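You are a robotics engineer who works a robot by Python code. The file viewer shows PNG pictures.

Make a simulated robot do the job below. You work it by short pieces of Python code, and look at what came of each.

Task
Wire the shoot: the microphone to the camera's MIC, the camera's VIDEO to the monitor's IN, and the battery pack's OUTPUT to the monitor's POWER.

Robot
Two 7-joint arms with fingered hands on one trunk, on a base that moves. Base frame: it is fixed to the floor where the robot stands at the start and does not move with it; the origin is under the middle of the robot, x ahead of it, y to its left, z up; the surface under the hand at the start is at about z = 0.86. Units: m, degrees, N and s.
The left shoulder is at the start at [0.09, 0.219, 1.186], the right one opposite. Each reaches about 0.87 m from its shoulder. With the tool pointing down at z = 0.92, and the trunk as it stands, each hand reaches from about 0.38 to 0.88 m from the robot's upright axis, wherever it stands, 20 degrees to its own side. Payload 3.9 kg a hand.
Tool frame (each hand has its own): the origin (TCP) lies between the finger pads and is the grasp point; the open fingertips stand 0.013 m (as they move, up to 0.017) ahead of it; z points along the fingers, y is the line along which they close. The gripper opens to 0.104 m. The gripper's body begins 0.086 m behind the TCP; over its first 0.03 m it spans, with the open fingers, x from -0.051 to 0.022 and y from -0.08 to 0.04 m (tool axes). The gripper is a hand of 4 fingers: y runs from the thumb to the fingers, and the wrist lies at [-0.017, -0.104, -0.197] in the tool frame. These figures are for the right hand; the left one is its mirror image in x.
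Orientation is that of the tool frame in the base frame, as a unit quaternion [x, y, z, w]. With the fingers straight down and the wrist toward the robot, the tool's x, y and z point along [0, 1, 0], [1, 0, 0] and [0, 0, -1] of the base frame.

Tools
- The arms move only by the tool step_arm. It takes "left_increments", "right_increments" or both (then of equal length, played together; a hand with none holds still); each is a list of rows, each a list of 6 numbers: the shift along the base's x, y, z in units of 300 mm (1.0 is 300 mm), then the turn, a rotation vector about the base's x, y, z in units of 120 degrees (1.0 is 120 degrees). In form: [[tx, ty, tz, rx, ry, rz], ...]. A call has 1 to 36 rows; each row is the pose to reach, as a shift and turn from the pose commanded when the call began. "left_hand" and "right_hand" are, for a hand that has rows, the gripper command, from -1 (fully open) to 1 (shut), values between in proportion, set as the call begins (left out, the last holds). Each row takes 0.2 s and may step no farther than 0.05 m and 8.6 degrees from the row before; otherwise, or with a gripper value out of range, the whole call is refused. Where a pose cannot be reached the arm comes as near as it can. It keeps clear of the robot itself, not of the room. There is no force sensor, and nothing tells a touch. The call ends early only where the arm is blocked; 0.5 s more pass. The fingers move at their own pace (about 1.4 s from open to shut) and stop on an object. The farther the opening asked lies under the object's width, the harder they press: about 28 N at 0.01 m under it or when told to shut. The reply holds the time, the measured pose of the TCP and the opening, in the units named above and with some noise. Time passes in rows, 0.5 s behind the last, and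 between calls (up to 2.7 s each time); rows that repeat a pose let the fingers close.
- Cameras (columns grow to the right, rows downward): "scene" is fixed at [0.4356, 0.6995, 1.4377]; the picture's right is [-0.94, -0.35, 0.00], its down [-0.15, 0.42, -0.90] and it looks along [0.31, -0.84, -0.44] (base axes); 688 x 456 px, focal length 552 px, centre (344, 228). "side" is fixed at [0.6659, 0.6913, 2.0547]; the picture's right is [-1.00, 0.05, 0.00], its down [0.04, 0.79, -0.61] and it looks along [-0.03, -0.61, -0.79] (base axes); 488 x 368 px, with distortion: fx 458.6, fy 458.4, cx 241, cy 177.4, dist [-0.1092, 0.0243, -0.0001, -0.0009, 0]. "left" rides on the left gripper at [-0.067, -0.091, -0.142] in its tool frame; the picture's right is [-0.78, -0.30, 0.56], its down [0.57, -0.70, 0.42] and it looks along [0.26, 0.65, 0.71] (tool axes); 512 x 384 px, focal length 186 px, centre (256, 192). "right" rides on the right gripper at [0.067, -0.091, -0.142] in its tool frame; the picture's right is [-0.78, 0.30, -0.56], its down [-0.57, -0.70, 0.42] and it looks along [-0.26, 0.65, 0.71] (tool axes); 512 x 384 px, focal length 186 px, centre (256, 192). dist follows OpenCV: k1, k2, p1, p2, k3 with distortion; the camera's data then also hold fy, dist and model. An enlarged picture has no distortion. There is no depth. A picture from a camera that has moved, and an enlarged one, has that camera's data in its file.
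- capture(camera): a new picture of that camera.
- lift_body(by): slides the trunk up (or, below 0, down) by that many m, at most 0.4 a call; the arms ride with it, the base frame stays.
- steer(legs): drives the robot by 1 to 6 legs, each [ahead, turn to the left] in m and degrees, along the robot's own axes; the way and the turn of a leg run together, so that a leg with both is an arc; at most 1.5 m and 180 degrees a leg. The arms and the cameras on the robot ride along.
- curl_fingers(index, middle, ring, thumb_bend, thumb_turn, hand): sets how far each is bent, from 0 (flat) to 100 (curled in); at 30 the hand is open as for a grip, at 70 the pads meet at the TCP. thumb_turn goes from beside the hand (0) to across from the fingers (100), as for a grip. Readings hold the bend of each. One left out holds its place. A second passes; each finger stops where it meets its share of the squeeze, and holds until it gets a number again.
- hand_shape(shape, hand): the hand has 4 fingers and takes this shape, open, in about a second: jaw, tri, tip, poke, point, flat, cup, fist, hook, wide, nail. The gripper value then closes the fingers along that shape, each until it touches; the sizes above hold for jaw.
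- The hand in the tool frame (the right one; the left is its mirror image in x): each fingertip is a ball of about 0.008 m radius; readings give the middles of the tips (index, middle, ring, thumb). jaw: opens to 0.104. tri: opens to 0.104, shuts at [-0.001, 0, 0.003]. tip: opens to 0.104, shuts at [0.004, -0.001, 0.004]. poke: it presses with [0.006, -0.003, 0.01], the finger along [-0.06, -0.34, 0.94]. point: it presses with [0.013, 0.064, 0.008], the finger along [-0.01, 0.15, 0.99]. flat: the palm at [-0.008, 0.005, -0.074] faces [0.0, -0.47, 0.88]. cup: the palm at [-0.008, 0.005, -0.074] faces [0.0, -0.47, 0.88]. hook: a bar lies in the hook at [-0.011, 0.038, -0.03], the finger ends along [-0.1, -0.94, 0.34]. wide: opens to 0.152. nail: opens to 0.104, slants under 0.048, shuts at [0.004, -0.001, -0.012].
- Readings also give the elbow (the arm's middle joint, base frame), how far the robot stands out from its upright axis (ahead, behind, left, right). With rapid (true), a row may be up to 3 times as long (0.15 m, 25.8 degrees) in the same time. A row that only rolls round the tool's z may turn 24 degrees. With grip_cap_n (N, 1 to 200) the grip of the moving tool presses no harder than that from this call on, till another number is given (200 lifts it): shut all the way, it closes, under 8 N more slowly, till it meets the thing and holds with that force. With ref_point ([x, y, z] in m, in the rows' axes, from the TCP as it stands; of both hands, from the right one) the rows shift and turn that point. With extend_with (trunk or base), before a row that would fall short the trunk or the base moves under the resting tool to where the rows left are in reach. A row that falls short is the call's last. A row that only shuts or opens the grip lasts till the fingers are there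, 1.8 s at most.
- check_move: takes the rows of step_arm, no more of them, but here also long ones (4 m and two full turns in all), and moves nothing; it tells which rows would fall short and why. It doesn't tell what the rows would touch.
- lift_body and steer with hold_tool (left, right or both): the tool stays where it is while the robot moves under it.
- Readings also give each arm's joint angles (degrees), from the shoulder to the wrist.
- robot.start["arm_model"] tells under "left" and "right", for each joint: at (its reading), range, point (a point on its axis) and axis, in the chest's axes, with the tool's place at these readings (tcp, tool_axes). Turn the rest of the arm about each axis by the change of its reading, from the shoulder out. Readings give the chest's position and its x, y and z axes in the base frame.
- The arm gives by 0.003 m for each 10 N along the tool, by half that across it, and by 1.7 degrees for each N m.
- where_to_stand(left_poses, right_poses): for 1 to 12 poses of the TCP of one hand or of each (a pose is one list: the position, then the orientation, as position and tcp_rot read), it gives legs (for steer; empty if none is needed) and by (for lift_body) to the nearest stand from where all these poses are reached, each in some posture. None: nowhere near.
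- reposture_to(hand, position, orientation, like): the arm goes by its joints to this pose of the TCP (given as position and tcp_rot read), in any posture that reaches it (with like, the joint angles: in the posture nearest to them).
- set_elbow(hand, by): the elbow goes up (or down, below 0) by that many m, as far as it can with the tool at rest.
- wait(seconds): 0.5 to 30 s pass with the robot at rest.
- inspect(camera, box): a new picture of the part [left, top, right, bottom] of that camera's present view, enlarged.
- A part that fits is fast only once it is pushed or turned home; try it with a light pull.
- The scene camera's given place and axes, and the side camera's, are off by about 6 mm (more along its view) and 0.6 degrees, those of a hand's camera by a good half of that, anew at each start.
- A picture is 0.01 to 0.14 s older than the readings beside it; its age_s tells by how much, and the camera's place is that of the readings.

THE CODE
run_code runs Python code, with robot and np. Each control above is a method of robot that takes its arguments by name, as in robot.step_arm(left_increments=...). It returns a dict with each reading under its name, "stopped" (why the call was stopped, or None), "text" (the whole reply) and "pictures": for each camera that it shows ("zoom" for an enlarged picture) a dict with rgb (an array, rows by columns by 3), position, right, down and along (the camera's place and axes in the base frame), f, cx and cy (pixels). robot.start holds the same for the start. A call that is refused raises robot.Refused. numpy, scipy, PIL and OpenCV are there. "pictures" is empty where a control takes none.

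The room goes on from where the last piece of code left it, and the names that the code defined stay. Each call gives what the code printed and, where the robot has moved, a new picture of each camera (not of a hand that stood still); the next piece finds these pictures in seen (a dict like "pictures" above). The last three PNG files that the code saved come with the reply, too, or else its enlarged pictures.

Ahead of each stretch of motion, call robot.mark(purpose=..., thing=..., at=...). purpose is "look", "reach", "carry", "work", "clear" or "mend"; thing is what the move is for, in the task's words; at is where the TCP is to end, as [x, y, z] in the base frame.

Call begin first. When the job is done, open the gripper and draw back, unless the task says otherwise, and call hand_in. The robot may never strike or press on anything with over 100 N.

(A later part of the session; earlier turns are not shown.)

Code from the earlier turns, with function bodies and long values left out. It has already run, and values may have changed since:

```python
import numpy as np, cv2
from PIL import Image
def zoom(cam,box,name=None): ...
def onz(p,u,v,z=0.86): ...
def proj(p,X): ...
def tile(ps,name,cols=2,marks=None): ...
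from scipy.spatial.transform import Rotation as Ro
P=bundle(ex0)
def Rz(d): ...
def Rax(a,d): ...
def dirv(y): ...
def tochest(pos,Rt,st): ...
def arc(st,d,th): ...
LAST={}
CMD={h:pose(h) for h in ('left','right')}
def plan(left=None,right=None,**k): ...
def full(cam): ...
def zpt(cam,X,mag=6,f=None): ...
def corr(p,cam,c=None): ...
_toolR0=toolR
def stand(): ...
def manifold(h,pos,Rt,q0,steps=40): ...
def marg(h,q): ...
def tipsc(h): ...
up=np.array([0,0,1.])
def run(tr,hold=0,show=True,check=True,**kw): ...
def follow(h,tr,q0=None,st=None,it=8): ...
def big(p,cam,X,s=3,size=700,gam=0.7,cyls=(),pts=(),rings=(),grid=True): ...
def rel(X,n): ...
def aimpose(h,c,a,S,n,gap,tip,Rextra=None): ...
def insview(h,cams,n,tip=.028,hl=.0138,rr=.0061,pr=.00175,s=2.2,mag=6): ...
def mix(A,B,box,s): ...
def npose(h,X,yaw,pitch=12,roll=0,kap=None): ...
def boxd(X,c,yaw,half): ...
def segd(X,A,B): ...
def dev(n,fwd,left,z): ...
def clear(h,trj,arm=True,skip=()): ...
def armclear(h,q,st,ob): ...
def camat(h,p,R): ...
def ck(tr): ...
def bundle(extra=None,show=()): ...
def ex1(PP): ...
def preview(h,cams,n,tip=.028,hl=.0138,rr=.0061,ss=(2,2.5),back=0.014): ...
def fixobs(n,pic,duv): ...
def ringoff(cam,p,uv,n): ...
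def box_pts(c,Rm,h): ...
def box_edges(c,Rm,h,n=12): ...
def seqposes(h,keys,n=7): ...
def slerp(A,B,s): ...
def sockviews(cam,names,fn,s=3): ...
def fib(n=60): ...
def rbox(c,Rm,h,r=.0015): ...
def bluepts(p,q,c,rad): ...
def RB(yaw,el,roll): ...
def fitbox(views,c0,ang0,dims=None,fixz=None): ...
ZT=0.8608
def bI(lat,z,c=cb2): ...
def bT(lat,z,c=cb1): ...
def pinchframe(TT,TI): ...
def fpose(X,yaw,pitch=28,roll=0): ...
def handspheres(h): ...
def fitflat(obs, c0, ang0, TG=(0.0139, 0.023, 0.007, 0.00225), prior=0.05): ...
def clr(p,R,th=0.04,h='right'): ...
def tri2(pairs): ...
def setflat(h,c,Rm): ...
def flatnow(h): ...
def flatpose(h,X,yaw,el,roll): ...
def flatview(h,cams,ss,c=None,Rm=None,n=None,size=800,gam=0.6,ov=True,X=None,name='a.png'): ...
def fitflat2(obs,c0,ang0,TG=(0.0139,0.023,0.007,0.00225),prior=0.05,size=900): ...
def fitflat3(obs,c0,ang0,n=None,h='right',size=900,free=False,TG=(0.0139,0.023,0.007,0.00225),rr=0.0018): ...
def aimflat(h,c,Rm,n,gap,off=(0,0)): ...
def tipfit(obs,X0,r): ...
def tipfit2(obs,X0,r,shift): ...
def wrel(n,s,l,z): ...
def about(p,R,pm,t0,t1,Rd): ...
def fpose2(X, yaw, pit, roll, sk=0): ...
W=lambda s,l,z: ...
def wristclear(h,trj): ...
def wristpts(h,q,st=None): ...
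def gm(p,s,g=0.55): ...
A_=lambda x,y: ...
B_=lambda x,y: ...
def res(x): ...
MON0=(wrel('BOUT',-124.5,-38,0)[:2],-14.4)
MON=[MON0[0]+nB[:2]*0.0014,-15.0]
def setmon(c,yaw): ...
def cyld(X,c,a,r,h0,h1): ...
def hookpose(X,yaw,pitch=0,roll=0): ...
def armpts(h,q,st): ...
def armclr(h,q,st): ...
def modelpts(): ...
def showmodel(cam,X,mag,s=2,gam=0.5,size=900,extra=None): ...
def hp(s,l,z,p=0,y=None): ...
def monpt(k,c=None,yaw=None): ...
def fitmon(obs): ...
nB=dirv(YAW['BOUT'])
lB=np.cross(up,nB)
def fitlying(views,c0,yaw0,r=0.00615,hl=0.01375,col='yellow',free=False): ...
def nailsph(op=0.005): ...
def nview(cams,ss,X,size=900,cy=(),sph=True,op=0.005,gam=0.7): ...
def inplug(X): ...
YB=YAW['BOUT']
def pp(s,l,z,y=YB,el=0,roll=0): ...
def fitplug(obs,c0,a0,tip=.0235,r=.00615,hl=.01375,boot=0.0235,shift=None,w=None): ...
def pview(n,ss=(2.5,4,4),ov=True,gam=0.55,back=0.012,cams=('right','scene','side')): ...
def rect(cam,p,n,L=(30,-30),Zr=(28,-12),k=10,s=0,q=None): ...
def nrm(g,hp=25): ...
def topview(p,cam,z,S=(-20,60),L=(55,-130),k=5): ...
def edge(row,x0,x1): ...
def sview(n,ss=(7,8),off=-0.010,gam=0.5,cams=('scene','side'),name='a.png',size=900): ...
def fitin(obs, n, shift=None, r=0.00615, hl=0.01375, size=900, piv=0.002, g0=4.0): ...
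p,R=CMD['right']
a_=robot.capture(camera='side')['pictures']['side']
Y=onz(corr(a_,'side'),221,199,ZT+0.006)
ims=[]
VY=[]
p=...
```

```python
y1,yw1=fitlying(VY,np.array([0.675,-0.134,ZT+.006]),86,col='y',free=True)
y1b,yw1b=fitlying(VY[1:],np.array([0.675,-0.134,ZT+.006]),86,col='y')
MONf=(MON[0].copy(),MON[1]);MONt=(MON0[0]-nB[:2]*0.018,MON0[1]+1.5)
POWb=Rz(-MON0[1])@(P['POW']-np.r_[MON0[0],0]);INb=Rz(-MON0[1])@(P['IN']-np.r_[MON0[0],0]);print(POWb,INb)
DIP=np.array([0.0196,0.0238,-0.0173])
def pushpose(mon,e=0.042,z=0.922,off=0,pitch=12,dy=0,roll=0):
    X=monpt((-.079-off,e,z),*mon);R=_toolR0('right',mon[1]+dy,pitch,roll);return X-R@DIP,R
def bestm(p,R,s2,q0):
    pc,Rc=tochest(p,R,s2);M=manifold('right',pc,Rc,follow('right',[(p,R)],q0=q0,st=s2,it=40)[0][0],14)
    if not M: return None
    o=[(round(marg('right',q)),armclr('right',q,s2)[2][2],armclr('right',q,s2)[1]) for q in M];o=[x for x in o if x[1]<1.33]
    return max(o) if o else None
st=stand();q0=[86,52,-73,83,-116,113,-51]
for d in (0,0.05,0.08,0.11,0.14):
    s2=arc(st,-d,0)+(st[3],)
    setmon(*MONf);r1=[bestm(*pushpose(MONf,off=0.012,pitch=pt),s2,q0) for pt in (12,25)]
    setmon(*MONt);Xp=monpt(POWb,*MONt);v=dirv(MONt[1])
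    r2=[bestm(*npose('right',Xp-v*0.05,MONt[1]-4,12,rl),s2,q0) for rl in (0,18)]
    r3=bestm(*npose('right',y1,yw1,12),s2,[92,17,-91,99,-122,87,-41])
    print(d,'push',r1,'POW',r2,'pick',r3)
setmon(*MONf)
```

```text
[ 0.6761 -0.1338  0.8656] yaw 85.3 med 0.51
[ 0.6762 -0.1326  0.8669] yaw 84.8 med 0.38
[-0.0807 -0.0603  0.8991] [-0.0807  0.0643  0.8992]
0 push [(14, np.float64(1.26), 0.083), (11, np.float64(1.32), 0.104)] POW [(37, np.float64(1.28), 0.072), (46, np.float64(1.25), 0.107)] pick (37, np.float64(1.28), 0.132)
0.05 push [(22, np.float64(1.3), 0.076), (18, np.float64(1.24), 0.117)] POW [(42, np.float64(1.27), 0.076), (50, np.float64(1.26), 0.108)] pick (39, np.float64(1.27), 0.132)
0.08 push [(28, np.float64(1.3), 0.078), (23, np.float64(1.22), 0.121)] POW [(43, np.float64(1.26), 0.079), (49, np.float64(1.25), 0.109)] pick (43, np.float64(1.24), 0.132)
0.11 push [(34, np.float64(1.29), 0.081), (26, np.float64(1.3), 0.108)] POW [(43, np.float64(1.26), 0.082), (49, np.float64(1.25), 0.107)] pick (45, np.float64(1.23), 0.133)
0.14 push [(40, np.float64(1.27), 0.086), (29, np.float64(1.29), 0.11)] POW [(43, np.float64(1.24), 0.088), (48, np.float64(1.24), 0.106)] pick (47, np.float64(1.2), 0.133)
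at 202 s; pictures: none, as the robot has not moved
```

```python
def simpush(mon,cb,dX,c=0.067,n=60):
    C0=np.array(mon[0],float);th=mon[1]
    for i in range(n):
        r=(Rz(th)@np.r_[cb,0])[:2];v=np.array(dX[:2])/n;w=(r[0]*v[1]-r[1]*v[0])/(c*c+r@r)
        C0=C0+v-w*np.array([-r[1],r[0]]);th+=np.degrees(w)
    return C0,th
def rep(m): return (rel(np.r_[m[0],0],'BOUT')[:2]-rel(np.r_[MON0[0],0],'BOUT')[:2]).round(1),round(m[1]-MON0[1],1)
print('pull sim',rep(simpush((np.array([0.6153,-0.6267]),-15.0),(0.079,0.028),-nB*0.072+lB*0.010)))
e=0.032
for ds,dl in ((48,18),(50,22),(50,28),(52,32)):
    print(ds,dl,rep(simpush(MONf,(-0.079,e),(nB*ds+lB*dl)*1e-3)))
print(rel(monpt((-.079,e,.92),*MONf),'BOUT'),rel(monpt((-.079,e,.92),*MONt),'BOUT'))
p,R=CMD['right'];upH=Rax(nB,22)@up
pre=pushpose(MONf,e,0.921,0.014,12,0,20)
way=[(p-nB*0.004+upH*0.008,R,0.008),(p-nB*0.012+upH*0.032,R,0.02),pp(-48,15,70,roll=14),pp(-95,140,80,YB+3,roll=10),pp(-215,150,80,YB+8,roll=14),(pre[0]+[-0.012,0.035,0.045],pre[1]),(*pre,0.02)]
tr=plan(right=way)
f=follow('right',tr['right']);st=stand()
for (p_,R_),x in zip(tr['right'],f): print(rel(p_,'BOUT'),round(x[2]),x[0].round(0),armclr('right',x[0],st),{k:v[0] for k,v in clr(p_,R_,0.025).items()})
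print(ck(tr))
```

```text
pull sim (array([-59.2, -12.2]), np.float64(16.5))
48 18 (array([-17.7,  -7.1]), np.float64(-0.3))
50 22 (array([-16.9,  -6. ]), np.float64(-2.4))
50 28 (array([-18.7,  -3.6]), np.float64(-5.2))
52 32 (array([-18.1,  -2.4]), np.float64(-7.2))
[-269.   -30.5   22.7] [-222.3   -7.9   22.7]
[-20.9   4.8  -3.8] 36 [ 74.  52. -82.  43. -94.  79. -72.] ('screen', 0.019, array([ 0.38, -0.5 ,  1.19])) {'monbox': (0.021, 11), 'battery': (0.002, 6)}
[-24.8   1.1   4.8] 36 [ 75.  54. -82.  45. -93.  79. -71.] ('screen', 0.026, array([ 0.38, -0.51,  1.2 ])) {'monbox': (0.023, 11), 'battery': (0.006, 6)}
[-30.8  -6.1  22.1] 35 [ 76.  57. -83.  47. -92.  80. -71.] ('screen', 0.041, array([ 0.37, -0.51,  1.21])) {'monbox': (0.016, 13), 'battery': (0.012, 6)}
[-46.4   5.6  53.6] 32 [ 81.  62. -86.  60. -96.  83. -64.] ('screen', 0.071, array([ 0.35, -0.52,  1.24])) {}
[-61.1  31.4  66.6] 30 [ 85.  64. -89.  69. -98.  85. -56.] ('screen', 0.085, array([ 0.35, -0.52,  1.25])) {}
[-74.5  69.8  70.6] 28 [ 87.  64. -91.  76. -98.  87. -50.] ('screen', 0.091, array([ 0.35, -0.52,  1.26])) {}
[-87.9 110.6  72.9] 27 [ 90.  62. -93.  82. -97.  88. -44.] ('screen', 0.096, array([ 0.36, -0.52,  1.27])) {}
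[-100.4  139.7   73.9] 26 [ 93.  61. -95.  86. -96.  89. -39.] ('screen', 0.103, array([ 0.37, -0.51,  1.28])) {}
[-123.3  152.2   74. ] 27 [ 94.  63. -96.  92. -95.  88. -37.] ('screen', 0.104, array([ 0.35, -0.51,  1.29])) {}
[-164.8  156.7   74. ] 28 [ 96.  70. -98. 103. -95.  87. -34.] ('screen', 0.105, array([ 0.33, -0.52,  1.3 ])) {}
[-208.1  154.4   74.1] 30 [ 96.  77. -99. 113. -95.  85. -32.] ('screen', 0.099, array([ 0.29, -0.53,  1.3 ])) {'screen': (0.021, 2)}
[-241.3  142.8   73.7] 23 [  96.   85. -100.  121.  -97.   83.  -35.] ('screen', 0.092, array([ 0.25, -0.54,  1.31])) {'screen': (0.019, 2)}
[-273.6  114.2   71.4] 16 [  95.   97. -100.  128. -101.   80.  -43.] ('screen', 0.084, array([ 0.19, -0.54,  1.3 ])) {}
[-301.8   77.4   67.5] 12 [  92.  110. -101.  132. -103.   74.  -55.] ('screen', 0.102, array([ 0.12, -0.53,  1.3 ])) {}
[-320.4   43.    62.4] 12 [  87.  120. -101.  132. -104.   67.  -68.] ('screen', 0.131, array([ 0.08, -0.5 ,  1.3 ])) {}
[-324.    21.5   56.4] 14 [  84.  123. -100.  130. -103.   61.  -77.] ('screen', 0.142, array([ 0.06, -0.49,  1.3 ])) {}
[-320.1    8.6   46.1] 16 [  81.  122.  -99.  128. -103.   58.  -78.] ('screen', 0.137, array([ 0.07, -0.5 ,  1.3 ])) {}
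[-314.4   -1.5   31. ] 19 [  78.  120.  -99.  125. -103.   56.  -78.] ('screen', 0.13, array([ 0.08, -0.5 ,  1.3 ])) {'monbox': (0.023, 3)}
[-308.2   -6.3   18.6] 21 [  75.  117.  -98.  123. -104.   54.  -77.] ('screen', 0.121, array([ 0.09, -0.51,  1.3 ])) {'monbox': (0.018, 3)}
[-304.1   -7.8   12.1] 23 [  73.  116.  -97.  121. -104.   53.  -77.] ('screen', 0.115, array([ 0.1 , -0.51,  1.3 ])) {'monbox': (0.014, 3)}
['every row is in reach']
at 202 s; pictures: scene, side
```

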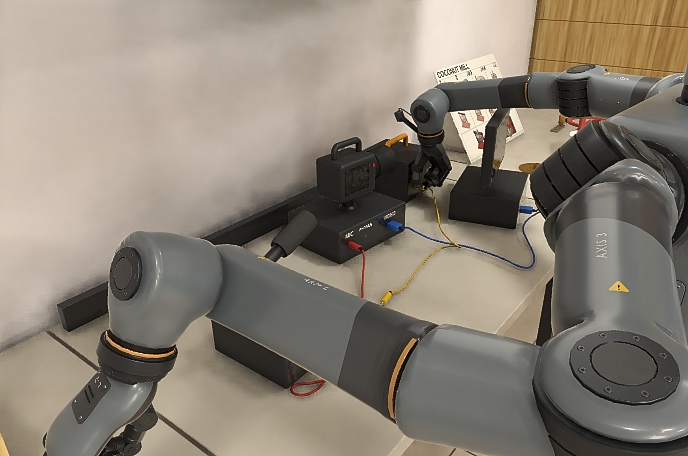

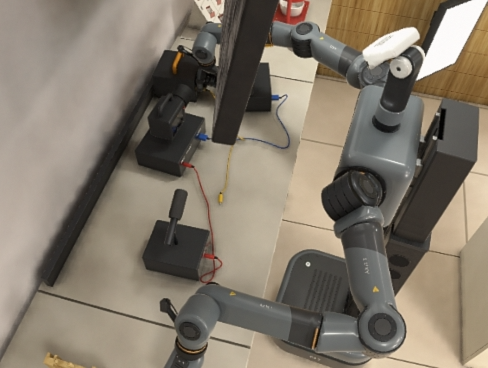

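```python
Rq=Ro.from_quat([0.984,-0.169,0.049,0.012]).as_matrix();pq=np.array([0.6973,-0.4382,1.0324])
qc={'position':pq+Rq@np.array([0.067,-0.091,-0.142]),'right':Rq@np.array([-0.78,0.30,-0.56]),'down':Rq@np.array([-0.57,-0.70,0.42]),'along':Rq@np.array([-0.26,0.65,0.71]),'f':186,'cx':256,'cy':192}
qs=corr(full('side'),'side')
Xl=tri2([(qc,(393,159)),(qs,(462,32))]);print(Xl,proj(qc,Xl),proj(qs,Xl))
pz=zoom('side',[280,0,488,157]);Image.fromarray(gm(pz,2,0.9)).save('a.png')
```

```text
[-0.5086 -1.2091  0.7634] [392.4672 168.4112] [458.2449  16.8147]
at 202 s; pictures: a.png
```

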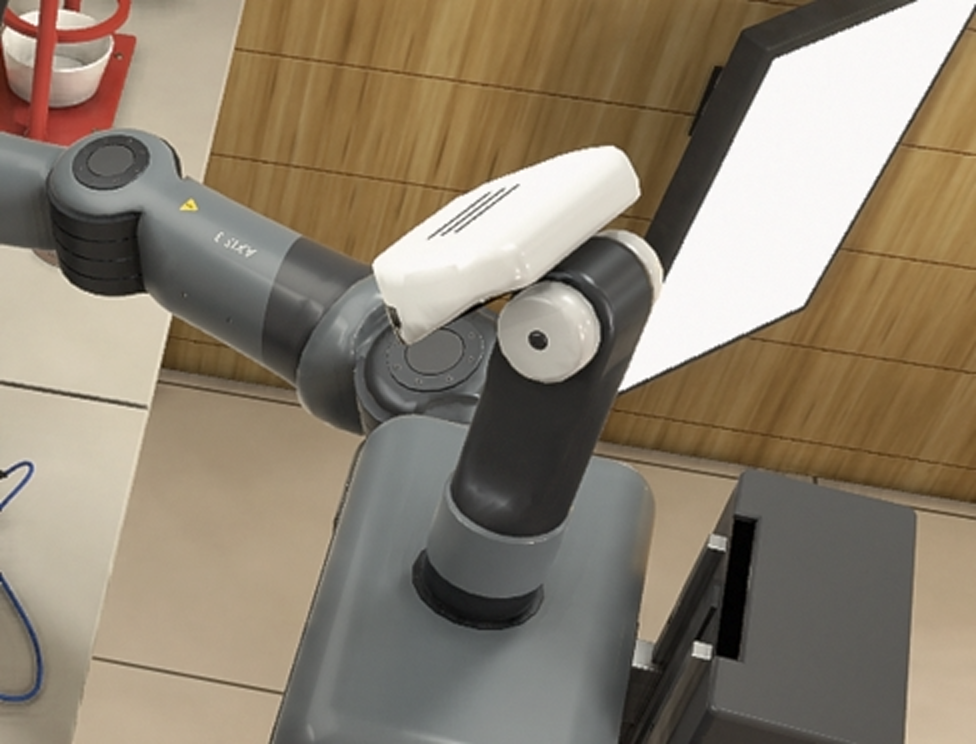

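```python
robot.mark(purpose='clear',thing="yellow plug in the battery pack's OUTPUT",at=list(map(float,pp(-48,15,70,roll=14)[0])))
run({'right':[CMD['right']]},right_hand=0.62)
print(LAST['right_fingertips'],LAST['right_opening'])
V=sview('BOUT',ss=(5,5),off=-0.012,gam=0.45)
```

```text
NOTE ["right joints allow a turn about the tool's z of: [20.0, -80.0]"]
t 203.9 right [ 0.7275 -0.6107  0.8911] err mm [ 1.1 -0.7 -0.5] deg [ 0.1  0.1 -0.2] open 0.0211 q [74.0, 50.9, -80.9, 41.4, -94.4, 79.0, -71.9] chest z 1.198
[[0.009, 0.0174, -0.0119], [-0.0116, -0.0033, -0.0462], [-0.0298, -0.0067, -0.0545], [0.0004, -0.0193, -0.013]] 0.0211
at 204 s; pictures: scene, right, side, a.png
```

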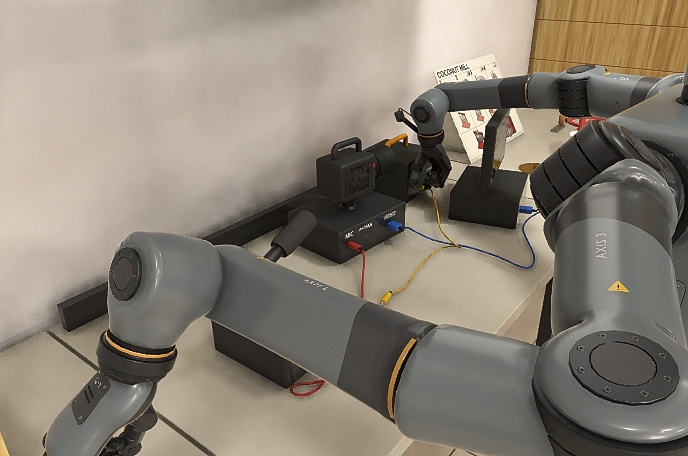

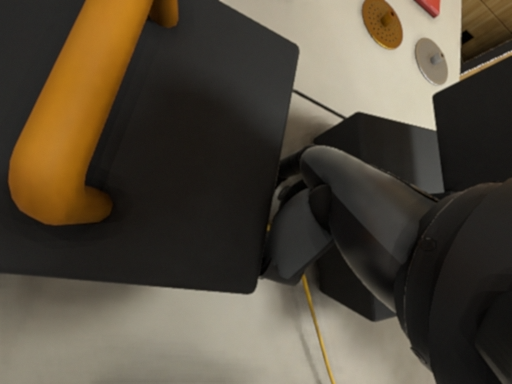

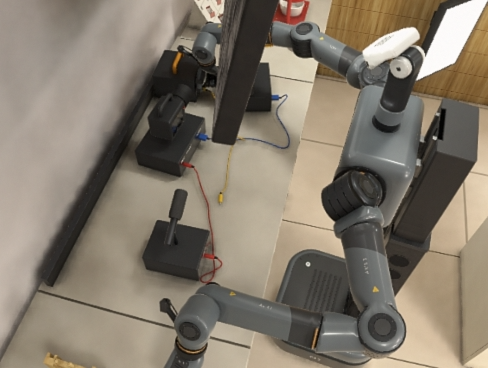

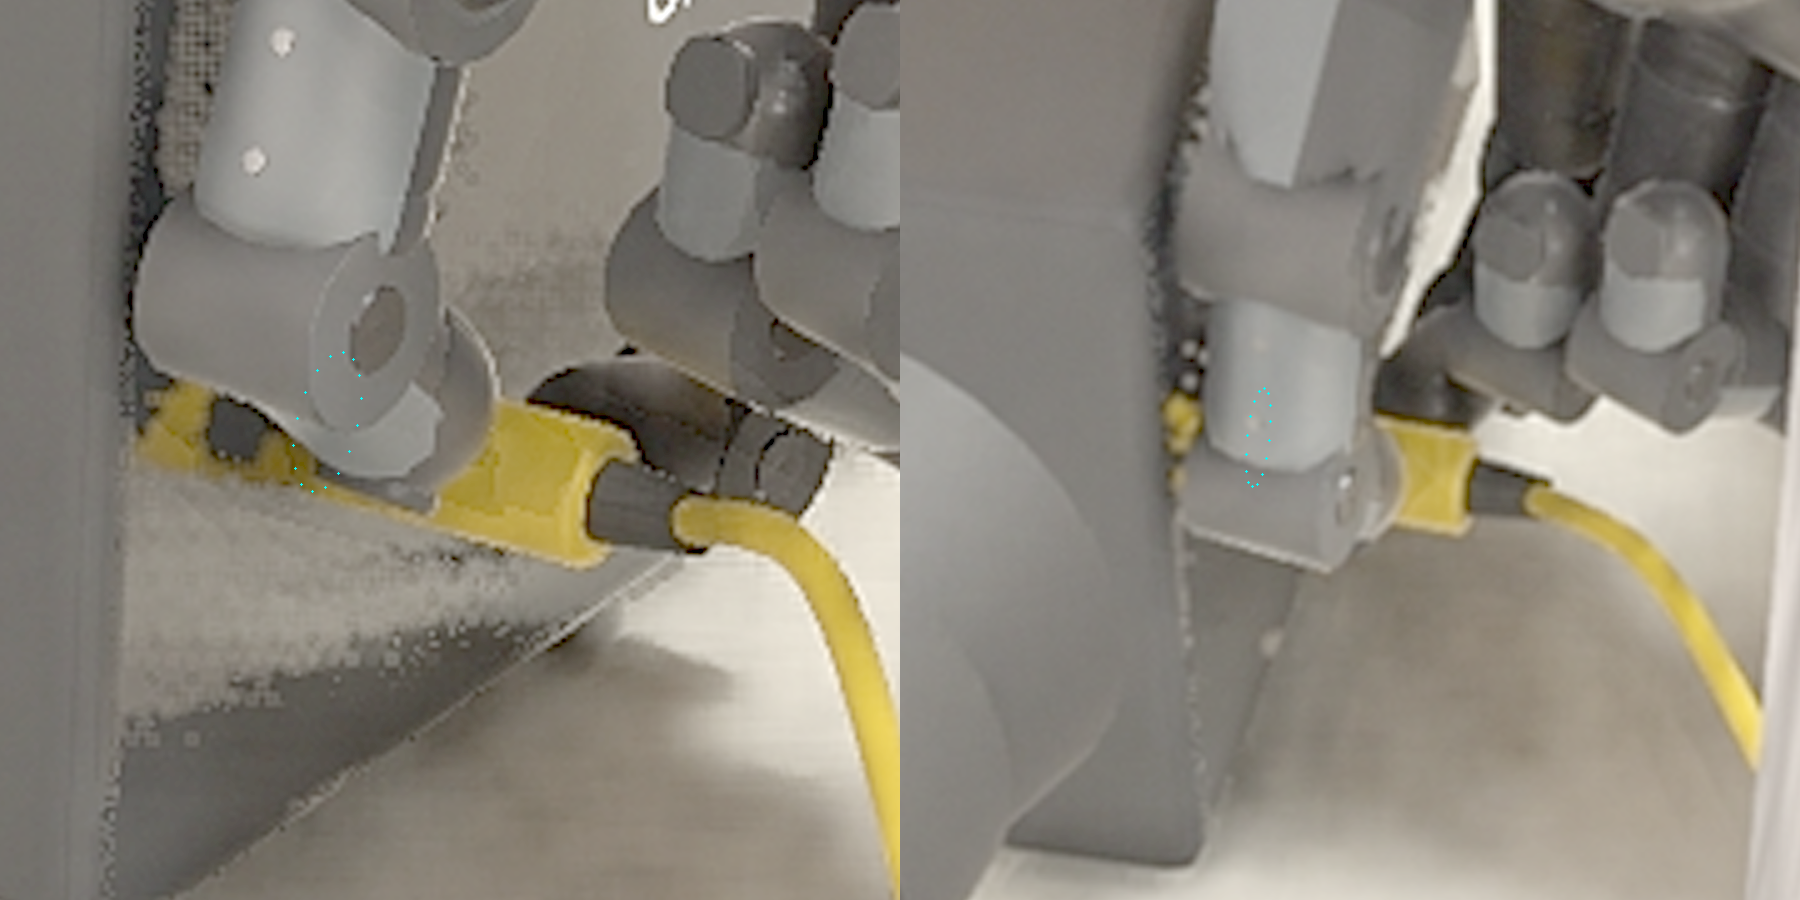

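```python
p,R=CMD['right']
way=[(p-nB*0.004+upH*0.008,R,0.008),(p-nB*0.012+upH*0.032,R,0.02),pp(-48,15,70,roll=14),pp(-95,142,80,YB+3,roll=10),pp(-220,160,80,YB+8,roll=14),(pre[0]+[-0.012,0.035,0.045],pre[1]),(*pre,0.02)]
tr=plan(right=way)
print([min([v[0][0] for v in clr(p_,R_,0.1).values()]) for p_,R_ in tr['right']])
robot.mark(purpose='reach',thing='monitor',at=list(map(float,pre[0])))
run(tr);print(LAST['right_elbow'],LAST['right_fingertips'])
V=sview('BOUT',ss=(6,6),off=-0.014,gam=0.45,name='b.png')
X=monpt((-.079,.045,.915))
i1,v1=showmodel('right',X,3.5,2,extra=tipsc('right'),gam=0.6);i2,v2=showmodel('side',X,5,2.2,extra=tipsc('right'),gam=0.6)
tile([i1,i2],'a.png')
```

```text
[0.002, 0.006, 0.012, 0.029, 0.04, 0.044, 0.042, 0.049, 0.047, 0.037, 0.032, 0.03, 0.04, 0.033, 0.035, 0.036, 0.03, 0.023, 0.018, 0.014]
NOTE ["right joints allow a turn about the tool's z of: [360.0, -40.0]"]
t 208.4 right [ 0.4485 -0.5521  0.9093] err mm [ 1.1  0.7 -0.1] deg [ 0.3 -0.1 -0.2] open 0.0207 q [69.2, 115.3, -93.3, 121.3, -103.7, 52.6, -76.3] chest z 1.1983
[0.0984, -0.5152, 1.3001] [[0.009, 0.0174, -0.0119], [-0.0111, -0.0031, -0.0461], [-0.0304, -0.0075, -0.054], [0.0004, -0.0193, -0.013]]
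at 208 s; pictures: scene, right, side, b.png, a.png
```

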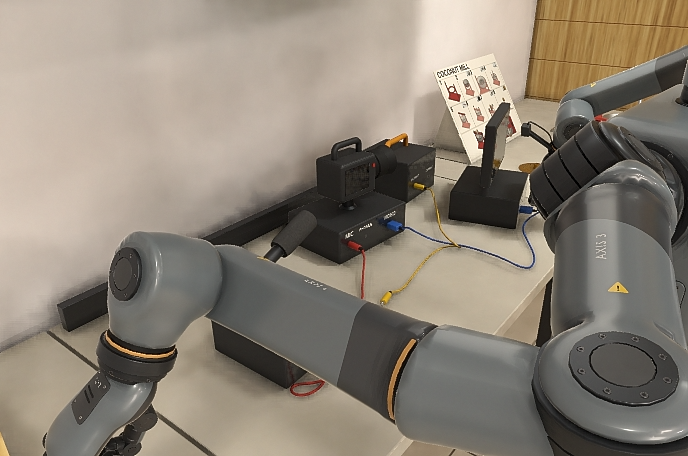

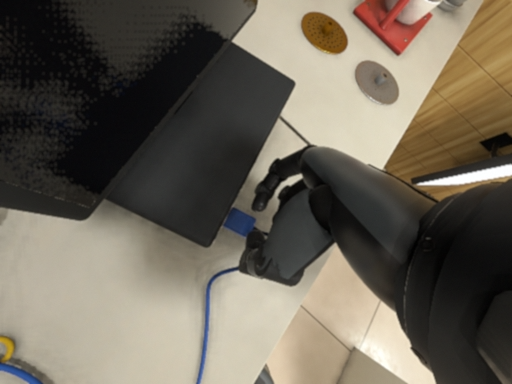

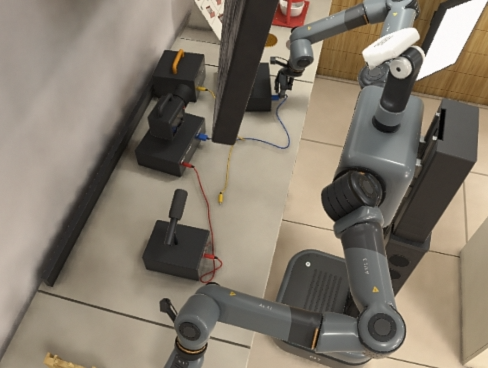

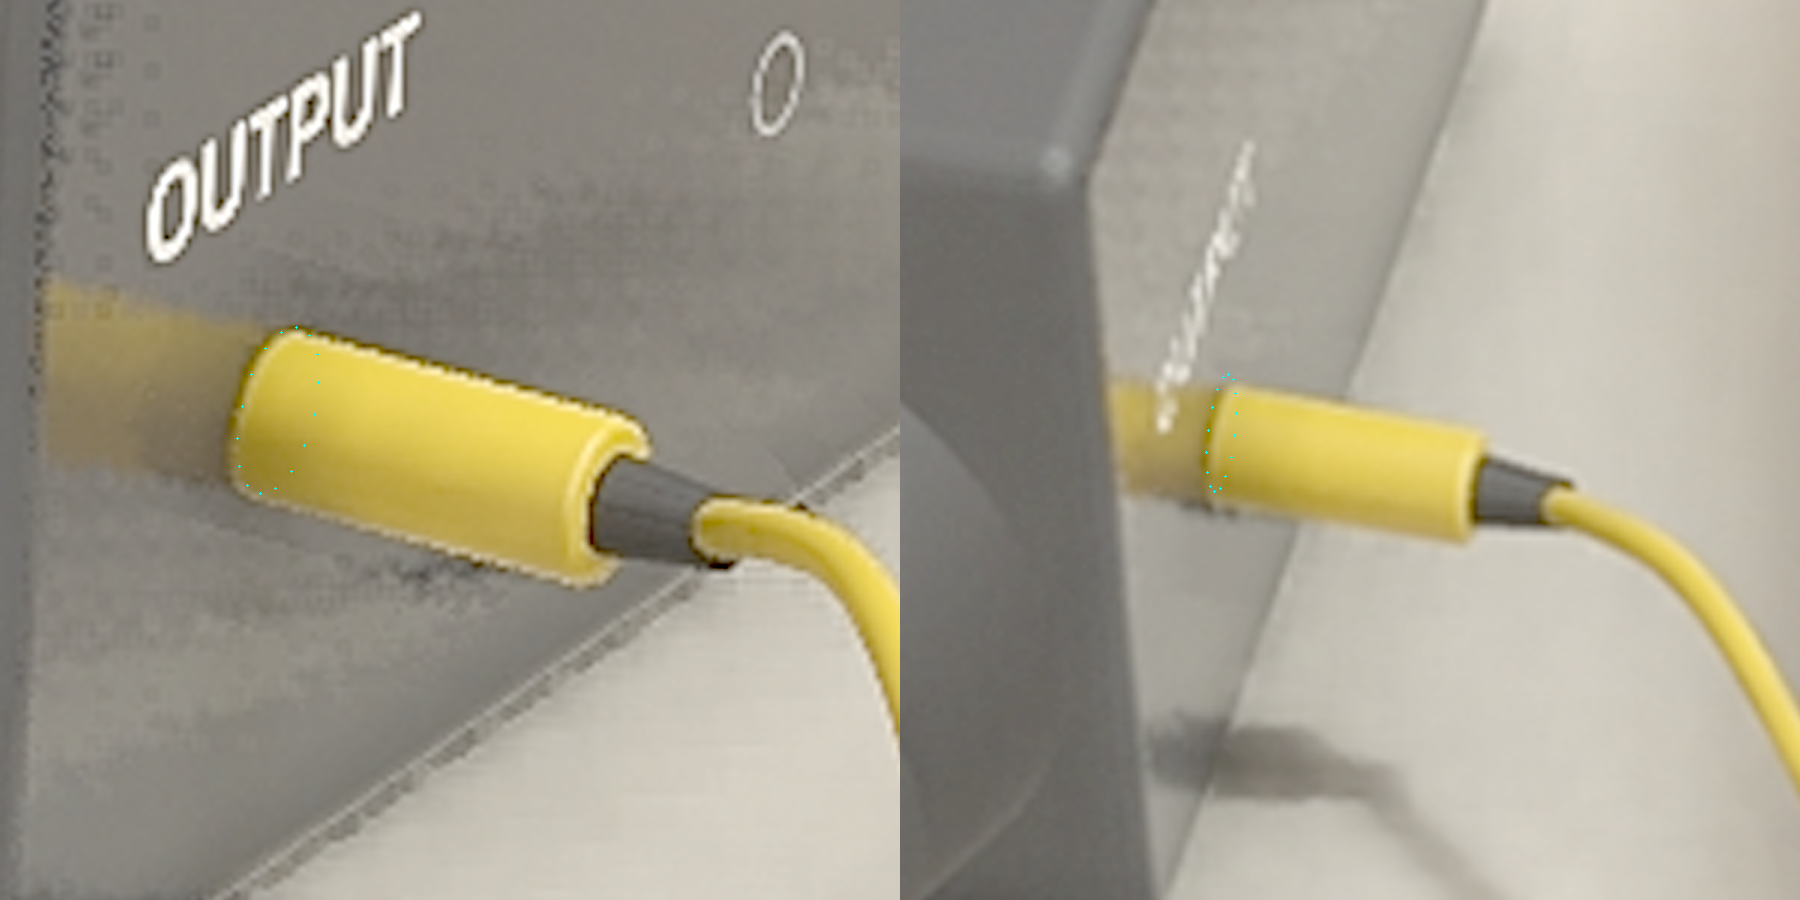

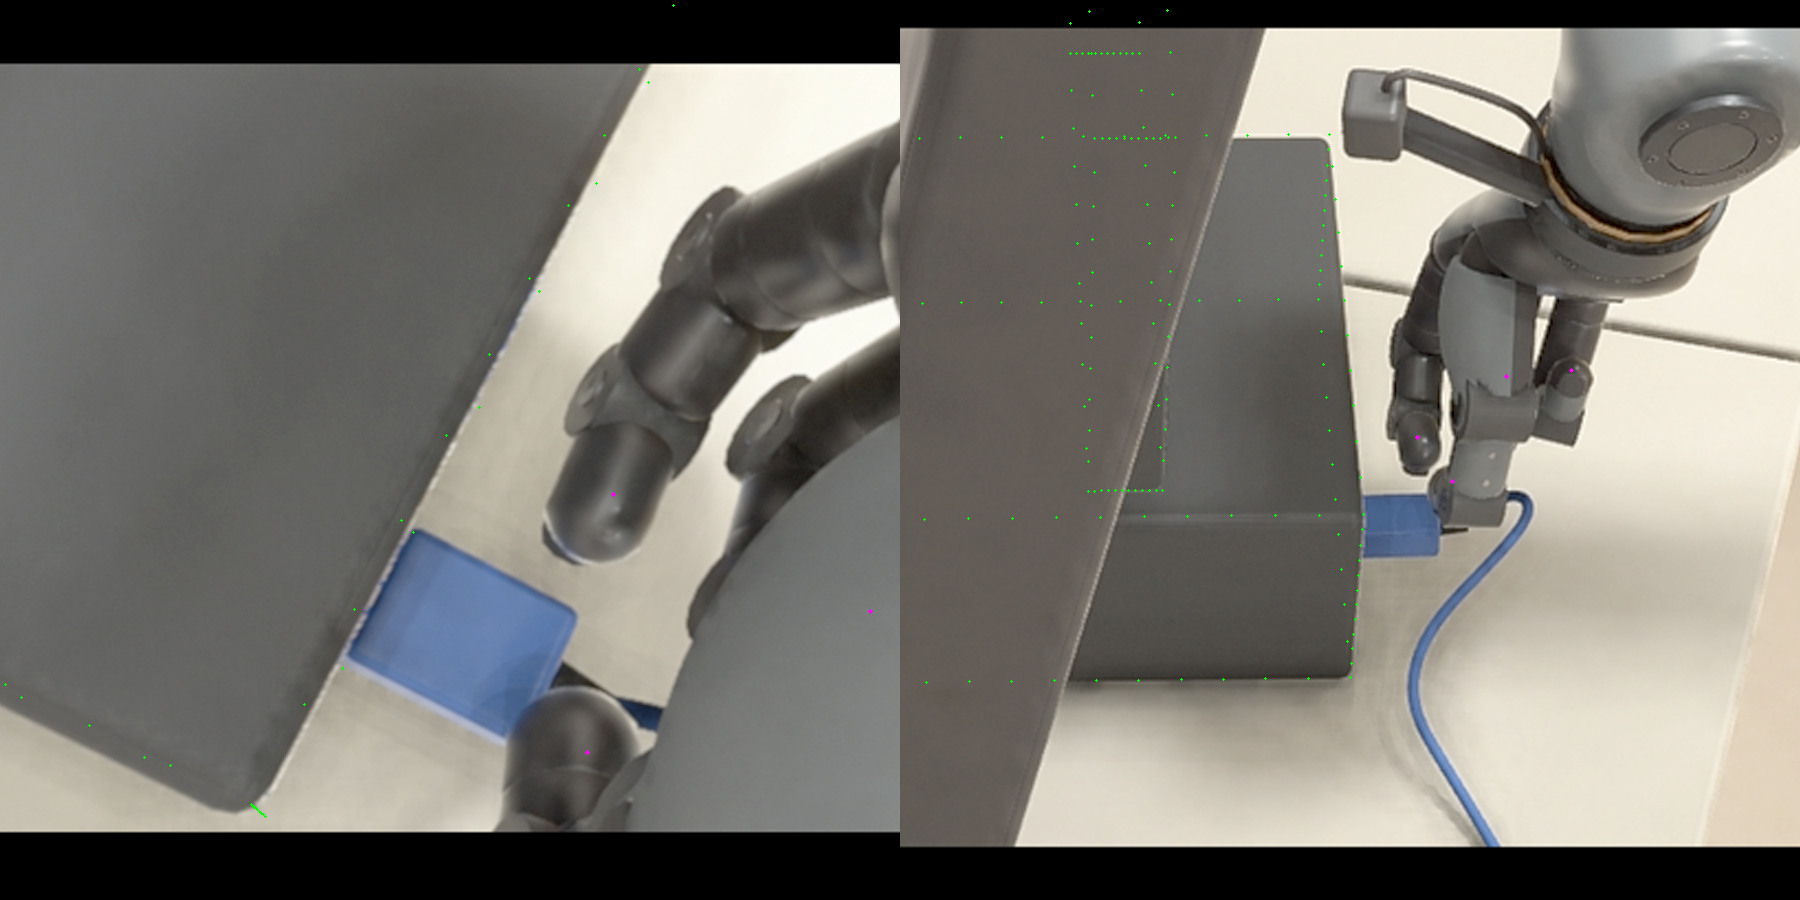

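```python
X0=monpt((-.079,e,0.921),*MONf);way=[]
for t_ in (0,0.5,1.0):
    X=X0+(nB*0.053+lB*0.022)*t_;R=_toolR0('right',MONf[1]-10.5*t_,12,20);way.append((X-R@DIP,R,0.009))
tr=plan(right=way);f=follow('right',tr['right'])
for (p_,R_),x in zip(tr['right'],f):
    t_=np.clip(((p_+R_@DIP)-X0)@nB/0.053,0,1);setmon(MONf[0]+(MONt[0]-MONf[0])*t_*1.1,MONf[1]-10.5*t_)
    print(round(t_,2),round(x[2]),armclr('right',x[0],st)[:2],{k:v[:2] for k,v in clr(p_,R_,0.025).items()})
robot.mark(purpose='work',thing='monitor',at=list(map(float,way[-1][0])))
run(tr);print(LAST['right_fingertips'])
setmon(*MONt)
i1,v1=showmodel('side',wrel('BOUT',-140,10,20),3.2,1.8);i2,v2=showmodel('scene',wrel('BOUT',-130,10,80),3,1.5)
tile([i1,i2],'a.png')
```

```text
0.0 23 ('screen', 0.111) {'monbox': [(0.01, 3), (0.01, 2)]}
0.0 24 ('screen', 0.102) {'monbox': [(0.002, 3), (0.002, 2)]}
0.1 25 ('screen', 0.098) {'monbox': [(-0.0, 3), (0.0, 2)]}
0.23 26 ('screen', 0.094) {'monbox': [(-0.0, 3), (-0.0, 2)], 'screen': [(0.025, 0), (0.062, 1)]}
0.36 26 ('screen', 0.091) {'monbox': [(-0.001, 3), (-0.001, 2)], 'screen': [(0.025, 0), (0.062, 1)]}
0.48 27 ('screen', 0.088) {'monbox': [(-0.001, 3), (-0.001, 2)], 'screen': [(0.024, 0), (0.061, 1)]}
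0.61 28 ('screen', 0.085) {'monbox': [(-0.001, 3), (-0.001, 2)], 'screen': [(0.024, 0), (0.061, 1)]}
0.74 29 ('screen', 0.083) {'monbox': [(-0.002, 3), (-0.001, 2)], 'screen': [(0.024, 0), (0.061, 1)]}
0.87 30 ('screen', 0.08) {'monbox': [(-0.002, 3), (-0.002, 2)], 'screen': [(0.023, 0), (0.061, 1)]}
0.96 31 ('screen', 0.079) {'monbox': [(-0.002, 3), (-0.002, 2)], 'screen': [(0.023, 0), (0.061, 1)]}
1.0 31 ('screen', 0.078) {'monbox': [(-0.002, 3), (-0.002, 2)], 'screen': [(0.023, 0), (0.061, 1)]}
NOTE ["right joints allow a turn about the tool's z of: [260.0, -60.0]"]
t 211.1 right [ 0.5154 -0.5423  0.9094] err mm [-8.5  0.6 -0. ] deg [ 0.   0.1 -1.4] open 0.02 q [71.5, 99.3, -88.9, 113.4, -105.3, 64.6, -57.2] chest z 1.1981
[[0.009, 0.0169, -0.0115], [-0.0111, -0.0031, -0.0461], [-0.0304, -0.0075, -0.054], [0.0004, -0.0193, -0.013]]
at 211 s; pictures: scene, right, side, a.png
```

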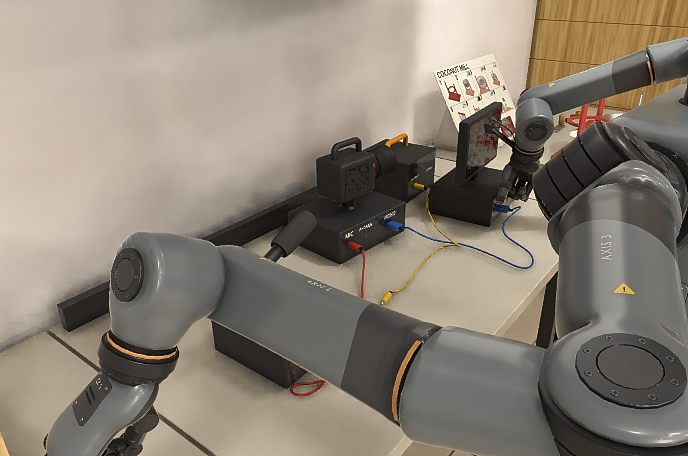

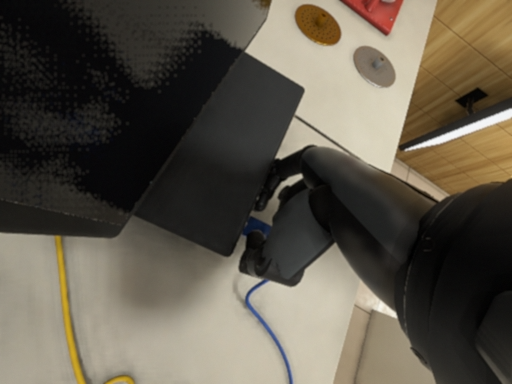

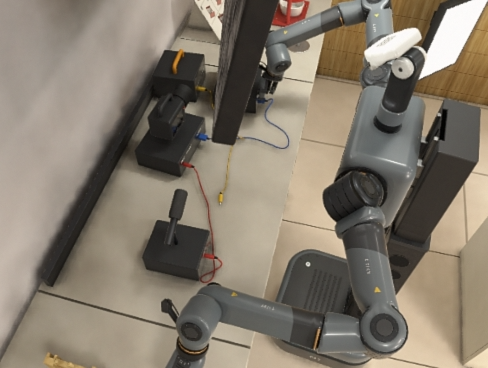

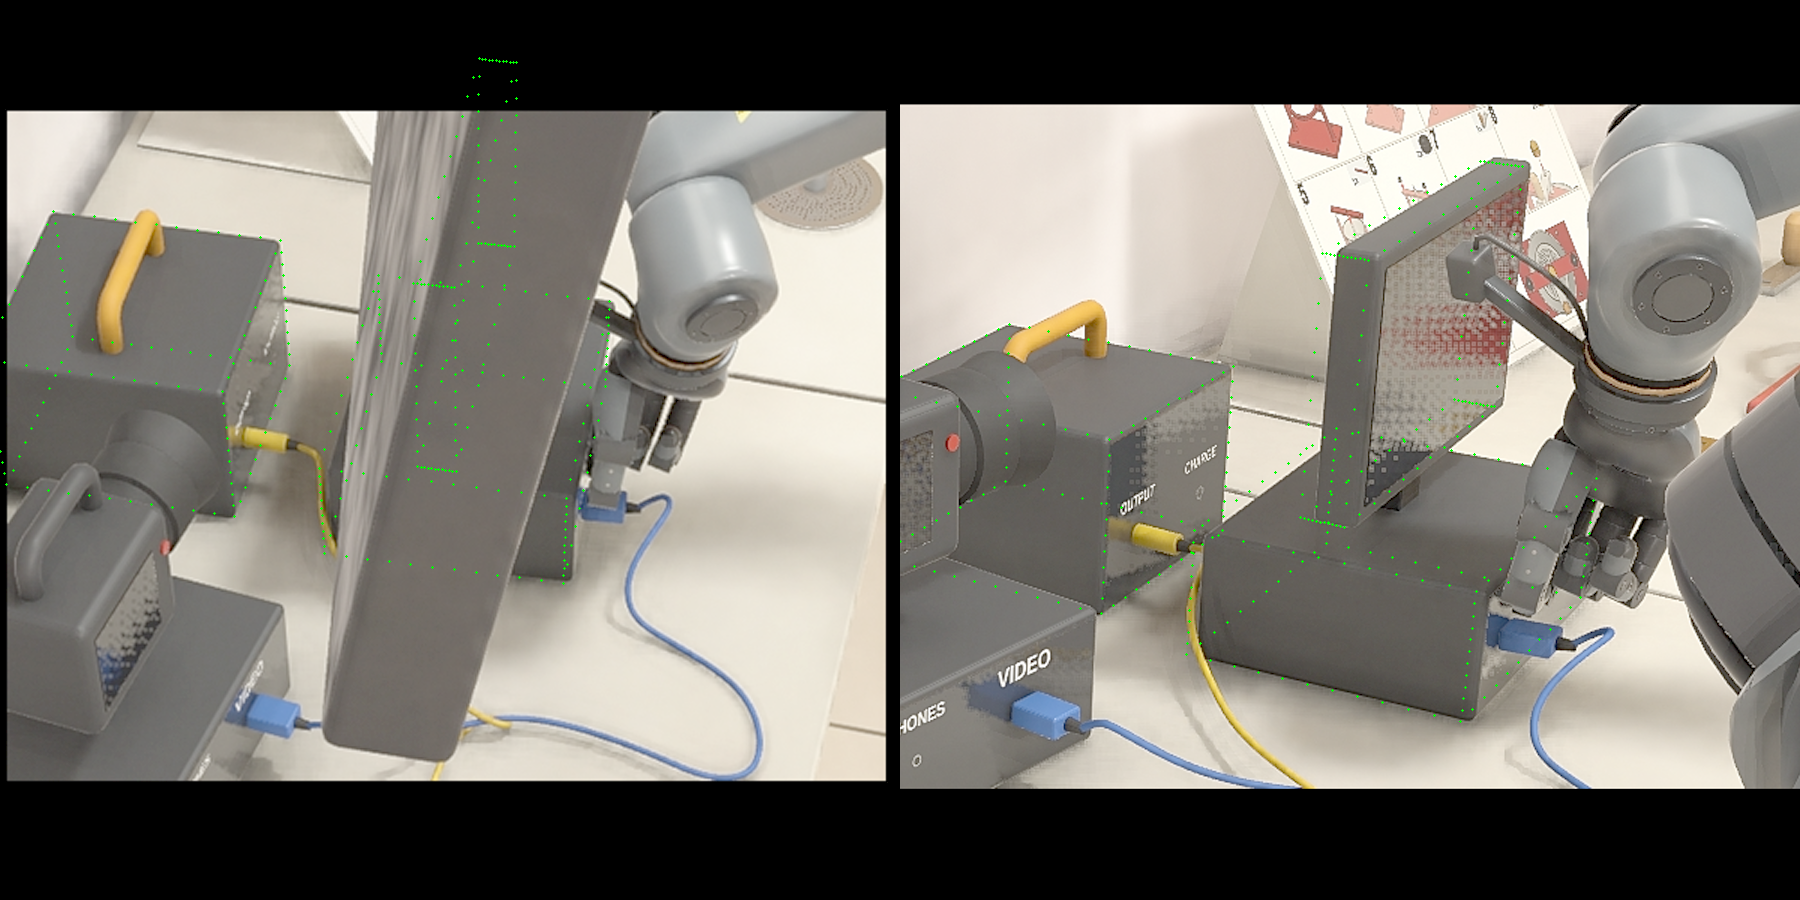

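```python
c,y=fitmon([(v2,{'bbl':(303,656),'bfl':(572,721),'tfl':(588,590),'sfl':(482,258),'sfr':(629,160),'sbl':(438,253)}),(v1,{'bfl':(570,581),'tfr':(614,303)})])
setmon(c,y);MONe=(c.copy(),y)
y1=np.r_[y1[:2]*0.5+y1b[:2]*0.5,ZT+0.00615];yw1=85.0;a1=dirv(yw1);r1=np.cross(a1,up)
pk=npose('right',np.r_[y1[:2],ZT+0.0088]-a1*0.006,yw1,12,-3)
p,R=CMD['right'];nM=dirv(y)
way=[(p-nM*0.016+up*0.002,R,0.014),(p-nM*0.026+up*0.035+lB*0.015,R,0.03),npose('right',[0.56,-0.33,0.965],35,12,5),(pk[0]+[-0.008,-0.03,0.06],npose('right',y1,78,12,-3)[1]),(pk[0]+up*0.03,pk[1],0.025)]
tr=plan(right=way);f=follow('right',tr['right'])
for (p_,R_),x in zip(tr['right'],f): print(p_.round(3),round(x[2]),x[0].round(0),armclr('right',x[0],st),{k:v[0] for k,v in clr(p_,R_,0.035).items()})
print(ck(tr))
```

```text
mon [ 0.5914 -0.6225] -12.2 from orig (s,l) [-22.8  -1.9] 2.2 res [-3.3 -0.7  0.8 -0.1  0.5  1.1 -0.3  1.3  0.4  3.5 -1.4  0.4  1.8 -0.7
  0.9 -2.9]
[ 0.516 -0.542  0.91 ] 30 [  71.  100.  -88.  114. -105.   64.  -59.] ('screen', 0.075, array([ 0.17, -0.54,  1.28])) {'monbox': (-0.003, 3), 'screen': (0.021, 0)}
[ 0.506 -0.537  0.916] 28 [  71.  102.  -87.  116. -105.   64.  -59.] ('screen', 0.087, array([ 0.16, -0.54,  1.28])) {'monbox': (0.007, 3), 'screen': (0.032, 0)}
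[ 0.502 -0.523  0.944] 24 [  72.  105.  -85.  120. -103.   68.  -59.] ('screen', 0.107, array([ 0.14, -0.54,  1.29])) {'monbox': (0.019, 3)}
[ 0.506 -0.498  0.947] 20 [  73.  104.  -84.  124. -106.   69.  -59.] ('screen', 0.109, array([ 0.15, -0.54,  1.29])) {'monbox': (0.021, 3)}
[ 0.514 -0.461  0.949] 15 [  74.  100.  -82.  129. -110.   72.  -57.] ('screen', 0.108, array([ 0.17, -0.54,  1.28])) {'monbox': (0.022, 3)}
[ 0.527 -0.418  0.951] 13 [  76.   93.  -81.  131. -113.   77.  -54.] ('screen', 0.119, array([ 0.2 , -0.55,  1.27])) {}
[ 0.541 -0.375  0.951] 11 [  78.   85.  -81.  133. -115.   82.  -52.] ('screen', 0.146, array([ 0.25, -0.55,  1.27])) {}
[ 0.555 -0.337  0.952] 12 [  82.   76.  -83.  132. -117.   85.  -50.] ('screen', 0.167, array([ 0.29, -0.54,  1.26])) {}
[ 0.571 -0.306  0.951] 13 [  85.   70.  -85.  131. -119.   84.  -51.] ('screen', 0.174, array([ 0.32, -0.53,  1.26])) {}
[ 0.591 -0.277  0.948] 16 [  88.   64.  -87.  128. -121.   82.  -53.] ('screen', 0.177, array([ 0.35, -0.52,  1.27])) {}
[ 0.614 -0.249  0.942] 19 [  90.   58.  -89.  125. -122.   79.  -56.] ('screen', 0.178, array([ 0.38, -0.5 ,  1.27])) {}
[ 0.636 -0.222  0.936] 23 [  91.   53.  -91.  121. -124.   75.  -60.] ('screen', 0.18, array([ 0.4 , -0.49,  1.27])) {}
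[ 0.654 -0.198  0.928] 27 [  93.   48.  -92.  117. -126.   71.  -63.] ('screen', 0.176, array([ 0.42, -0.47,  1.27])) {}
[ 0.667 -0.177  0.919] 29 [  93.   44.  -94.  115. -128.   66.  -67.] ('screen', 0.173, array([ 0.43, -0.46,  1.26])) {}
[ 0.673 -0.158  0.906] 32 [  93.   41.  -95.  112. -130.   63.  -69.] ('screen', 0.171, array([ 0.44, -0.45,  1.26])) {}
[ 0.676 -0.147  0.893] 33 [  93.   39.  -96.  110. -131.   60.  -70.] ('screen', 0.166, array([ 0.45, -0.44,  1.25])) {}
[ 0.677 -0.141  0.886] 32 [  93.   37.  -97.  109. -132.   59.  -70.] ('table', 0.16, array([ 0.45, -0.44,  1.25])) {'table': (0.03, 5)}
['every row is in reach']
at 211 s; pictures: scene, side
```

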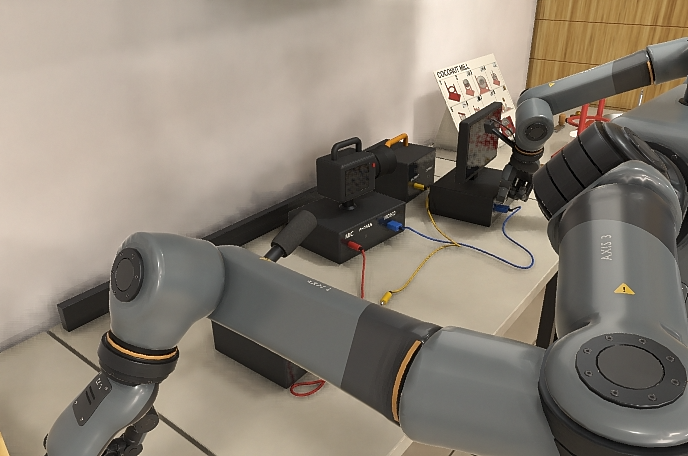

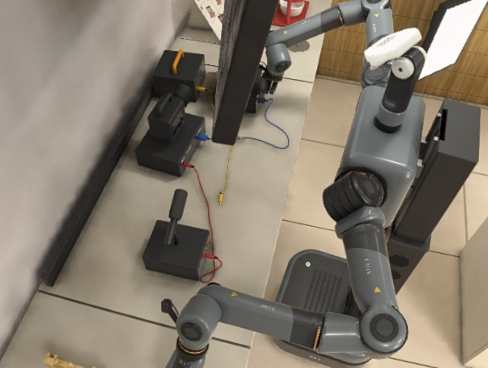

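```python
way[2]=npose('right',[0.57,-0.33,0.965],30,12,5)
tr=plan(right=way)
robot.mark(purpose='reach',thing='yellow cable plug',at=list(map(float,pk[0])))
run(tr,right_hand=0.62,grip_cap_n=5);print(LAST['right_elbow'],LAST['right_fingertips'])
def inplug(X): return np.round([(X-y1)@a1*1e3,(X-y1)@r1*1e3,(X[2]-ZT)*1e3],1)
print([inplug(t-[0,0,0.03]) for t in tipsc('right')[[0,3]]])
V=nview(['right','scene','side'],[1.8,2,2.2],y1+[0.005,-0.005,0.015],cy=[(y1,a1,.00615,-.01375,.01375)],size=800)
```

```text
NOTE ["right joints allow a turn about the tool's z of: [330.0, -170.0]"]
t 215.3 right [ 0.6778 -0.1412  0.8854] err mm [ 1.   0.2 -0.8] deg [-0.3  0.1 -0.2] open 0.0211 q [84.6, 38.6, -89.5, 110.0, -134.9, 64.4, -75.3] chest z 1.1982
[0.4465, -0.4511, 1.213] [[0.009, 0.0169, -0.0115], [-0.0111, -0.0031, -0.0461], [-0.0304, -0.0075, -0.054], [0.0004, -0.0193, -0.013]]
[array([-6. , 22. ,  8.3]), array([ -4.7, -15.3,   8.1])]
at 215 s; pictures: scene, right, side, a.png
```

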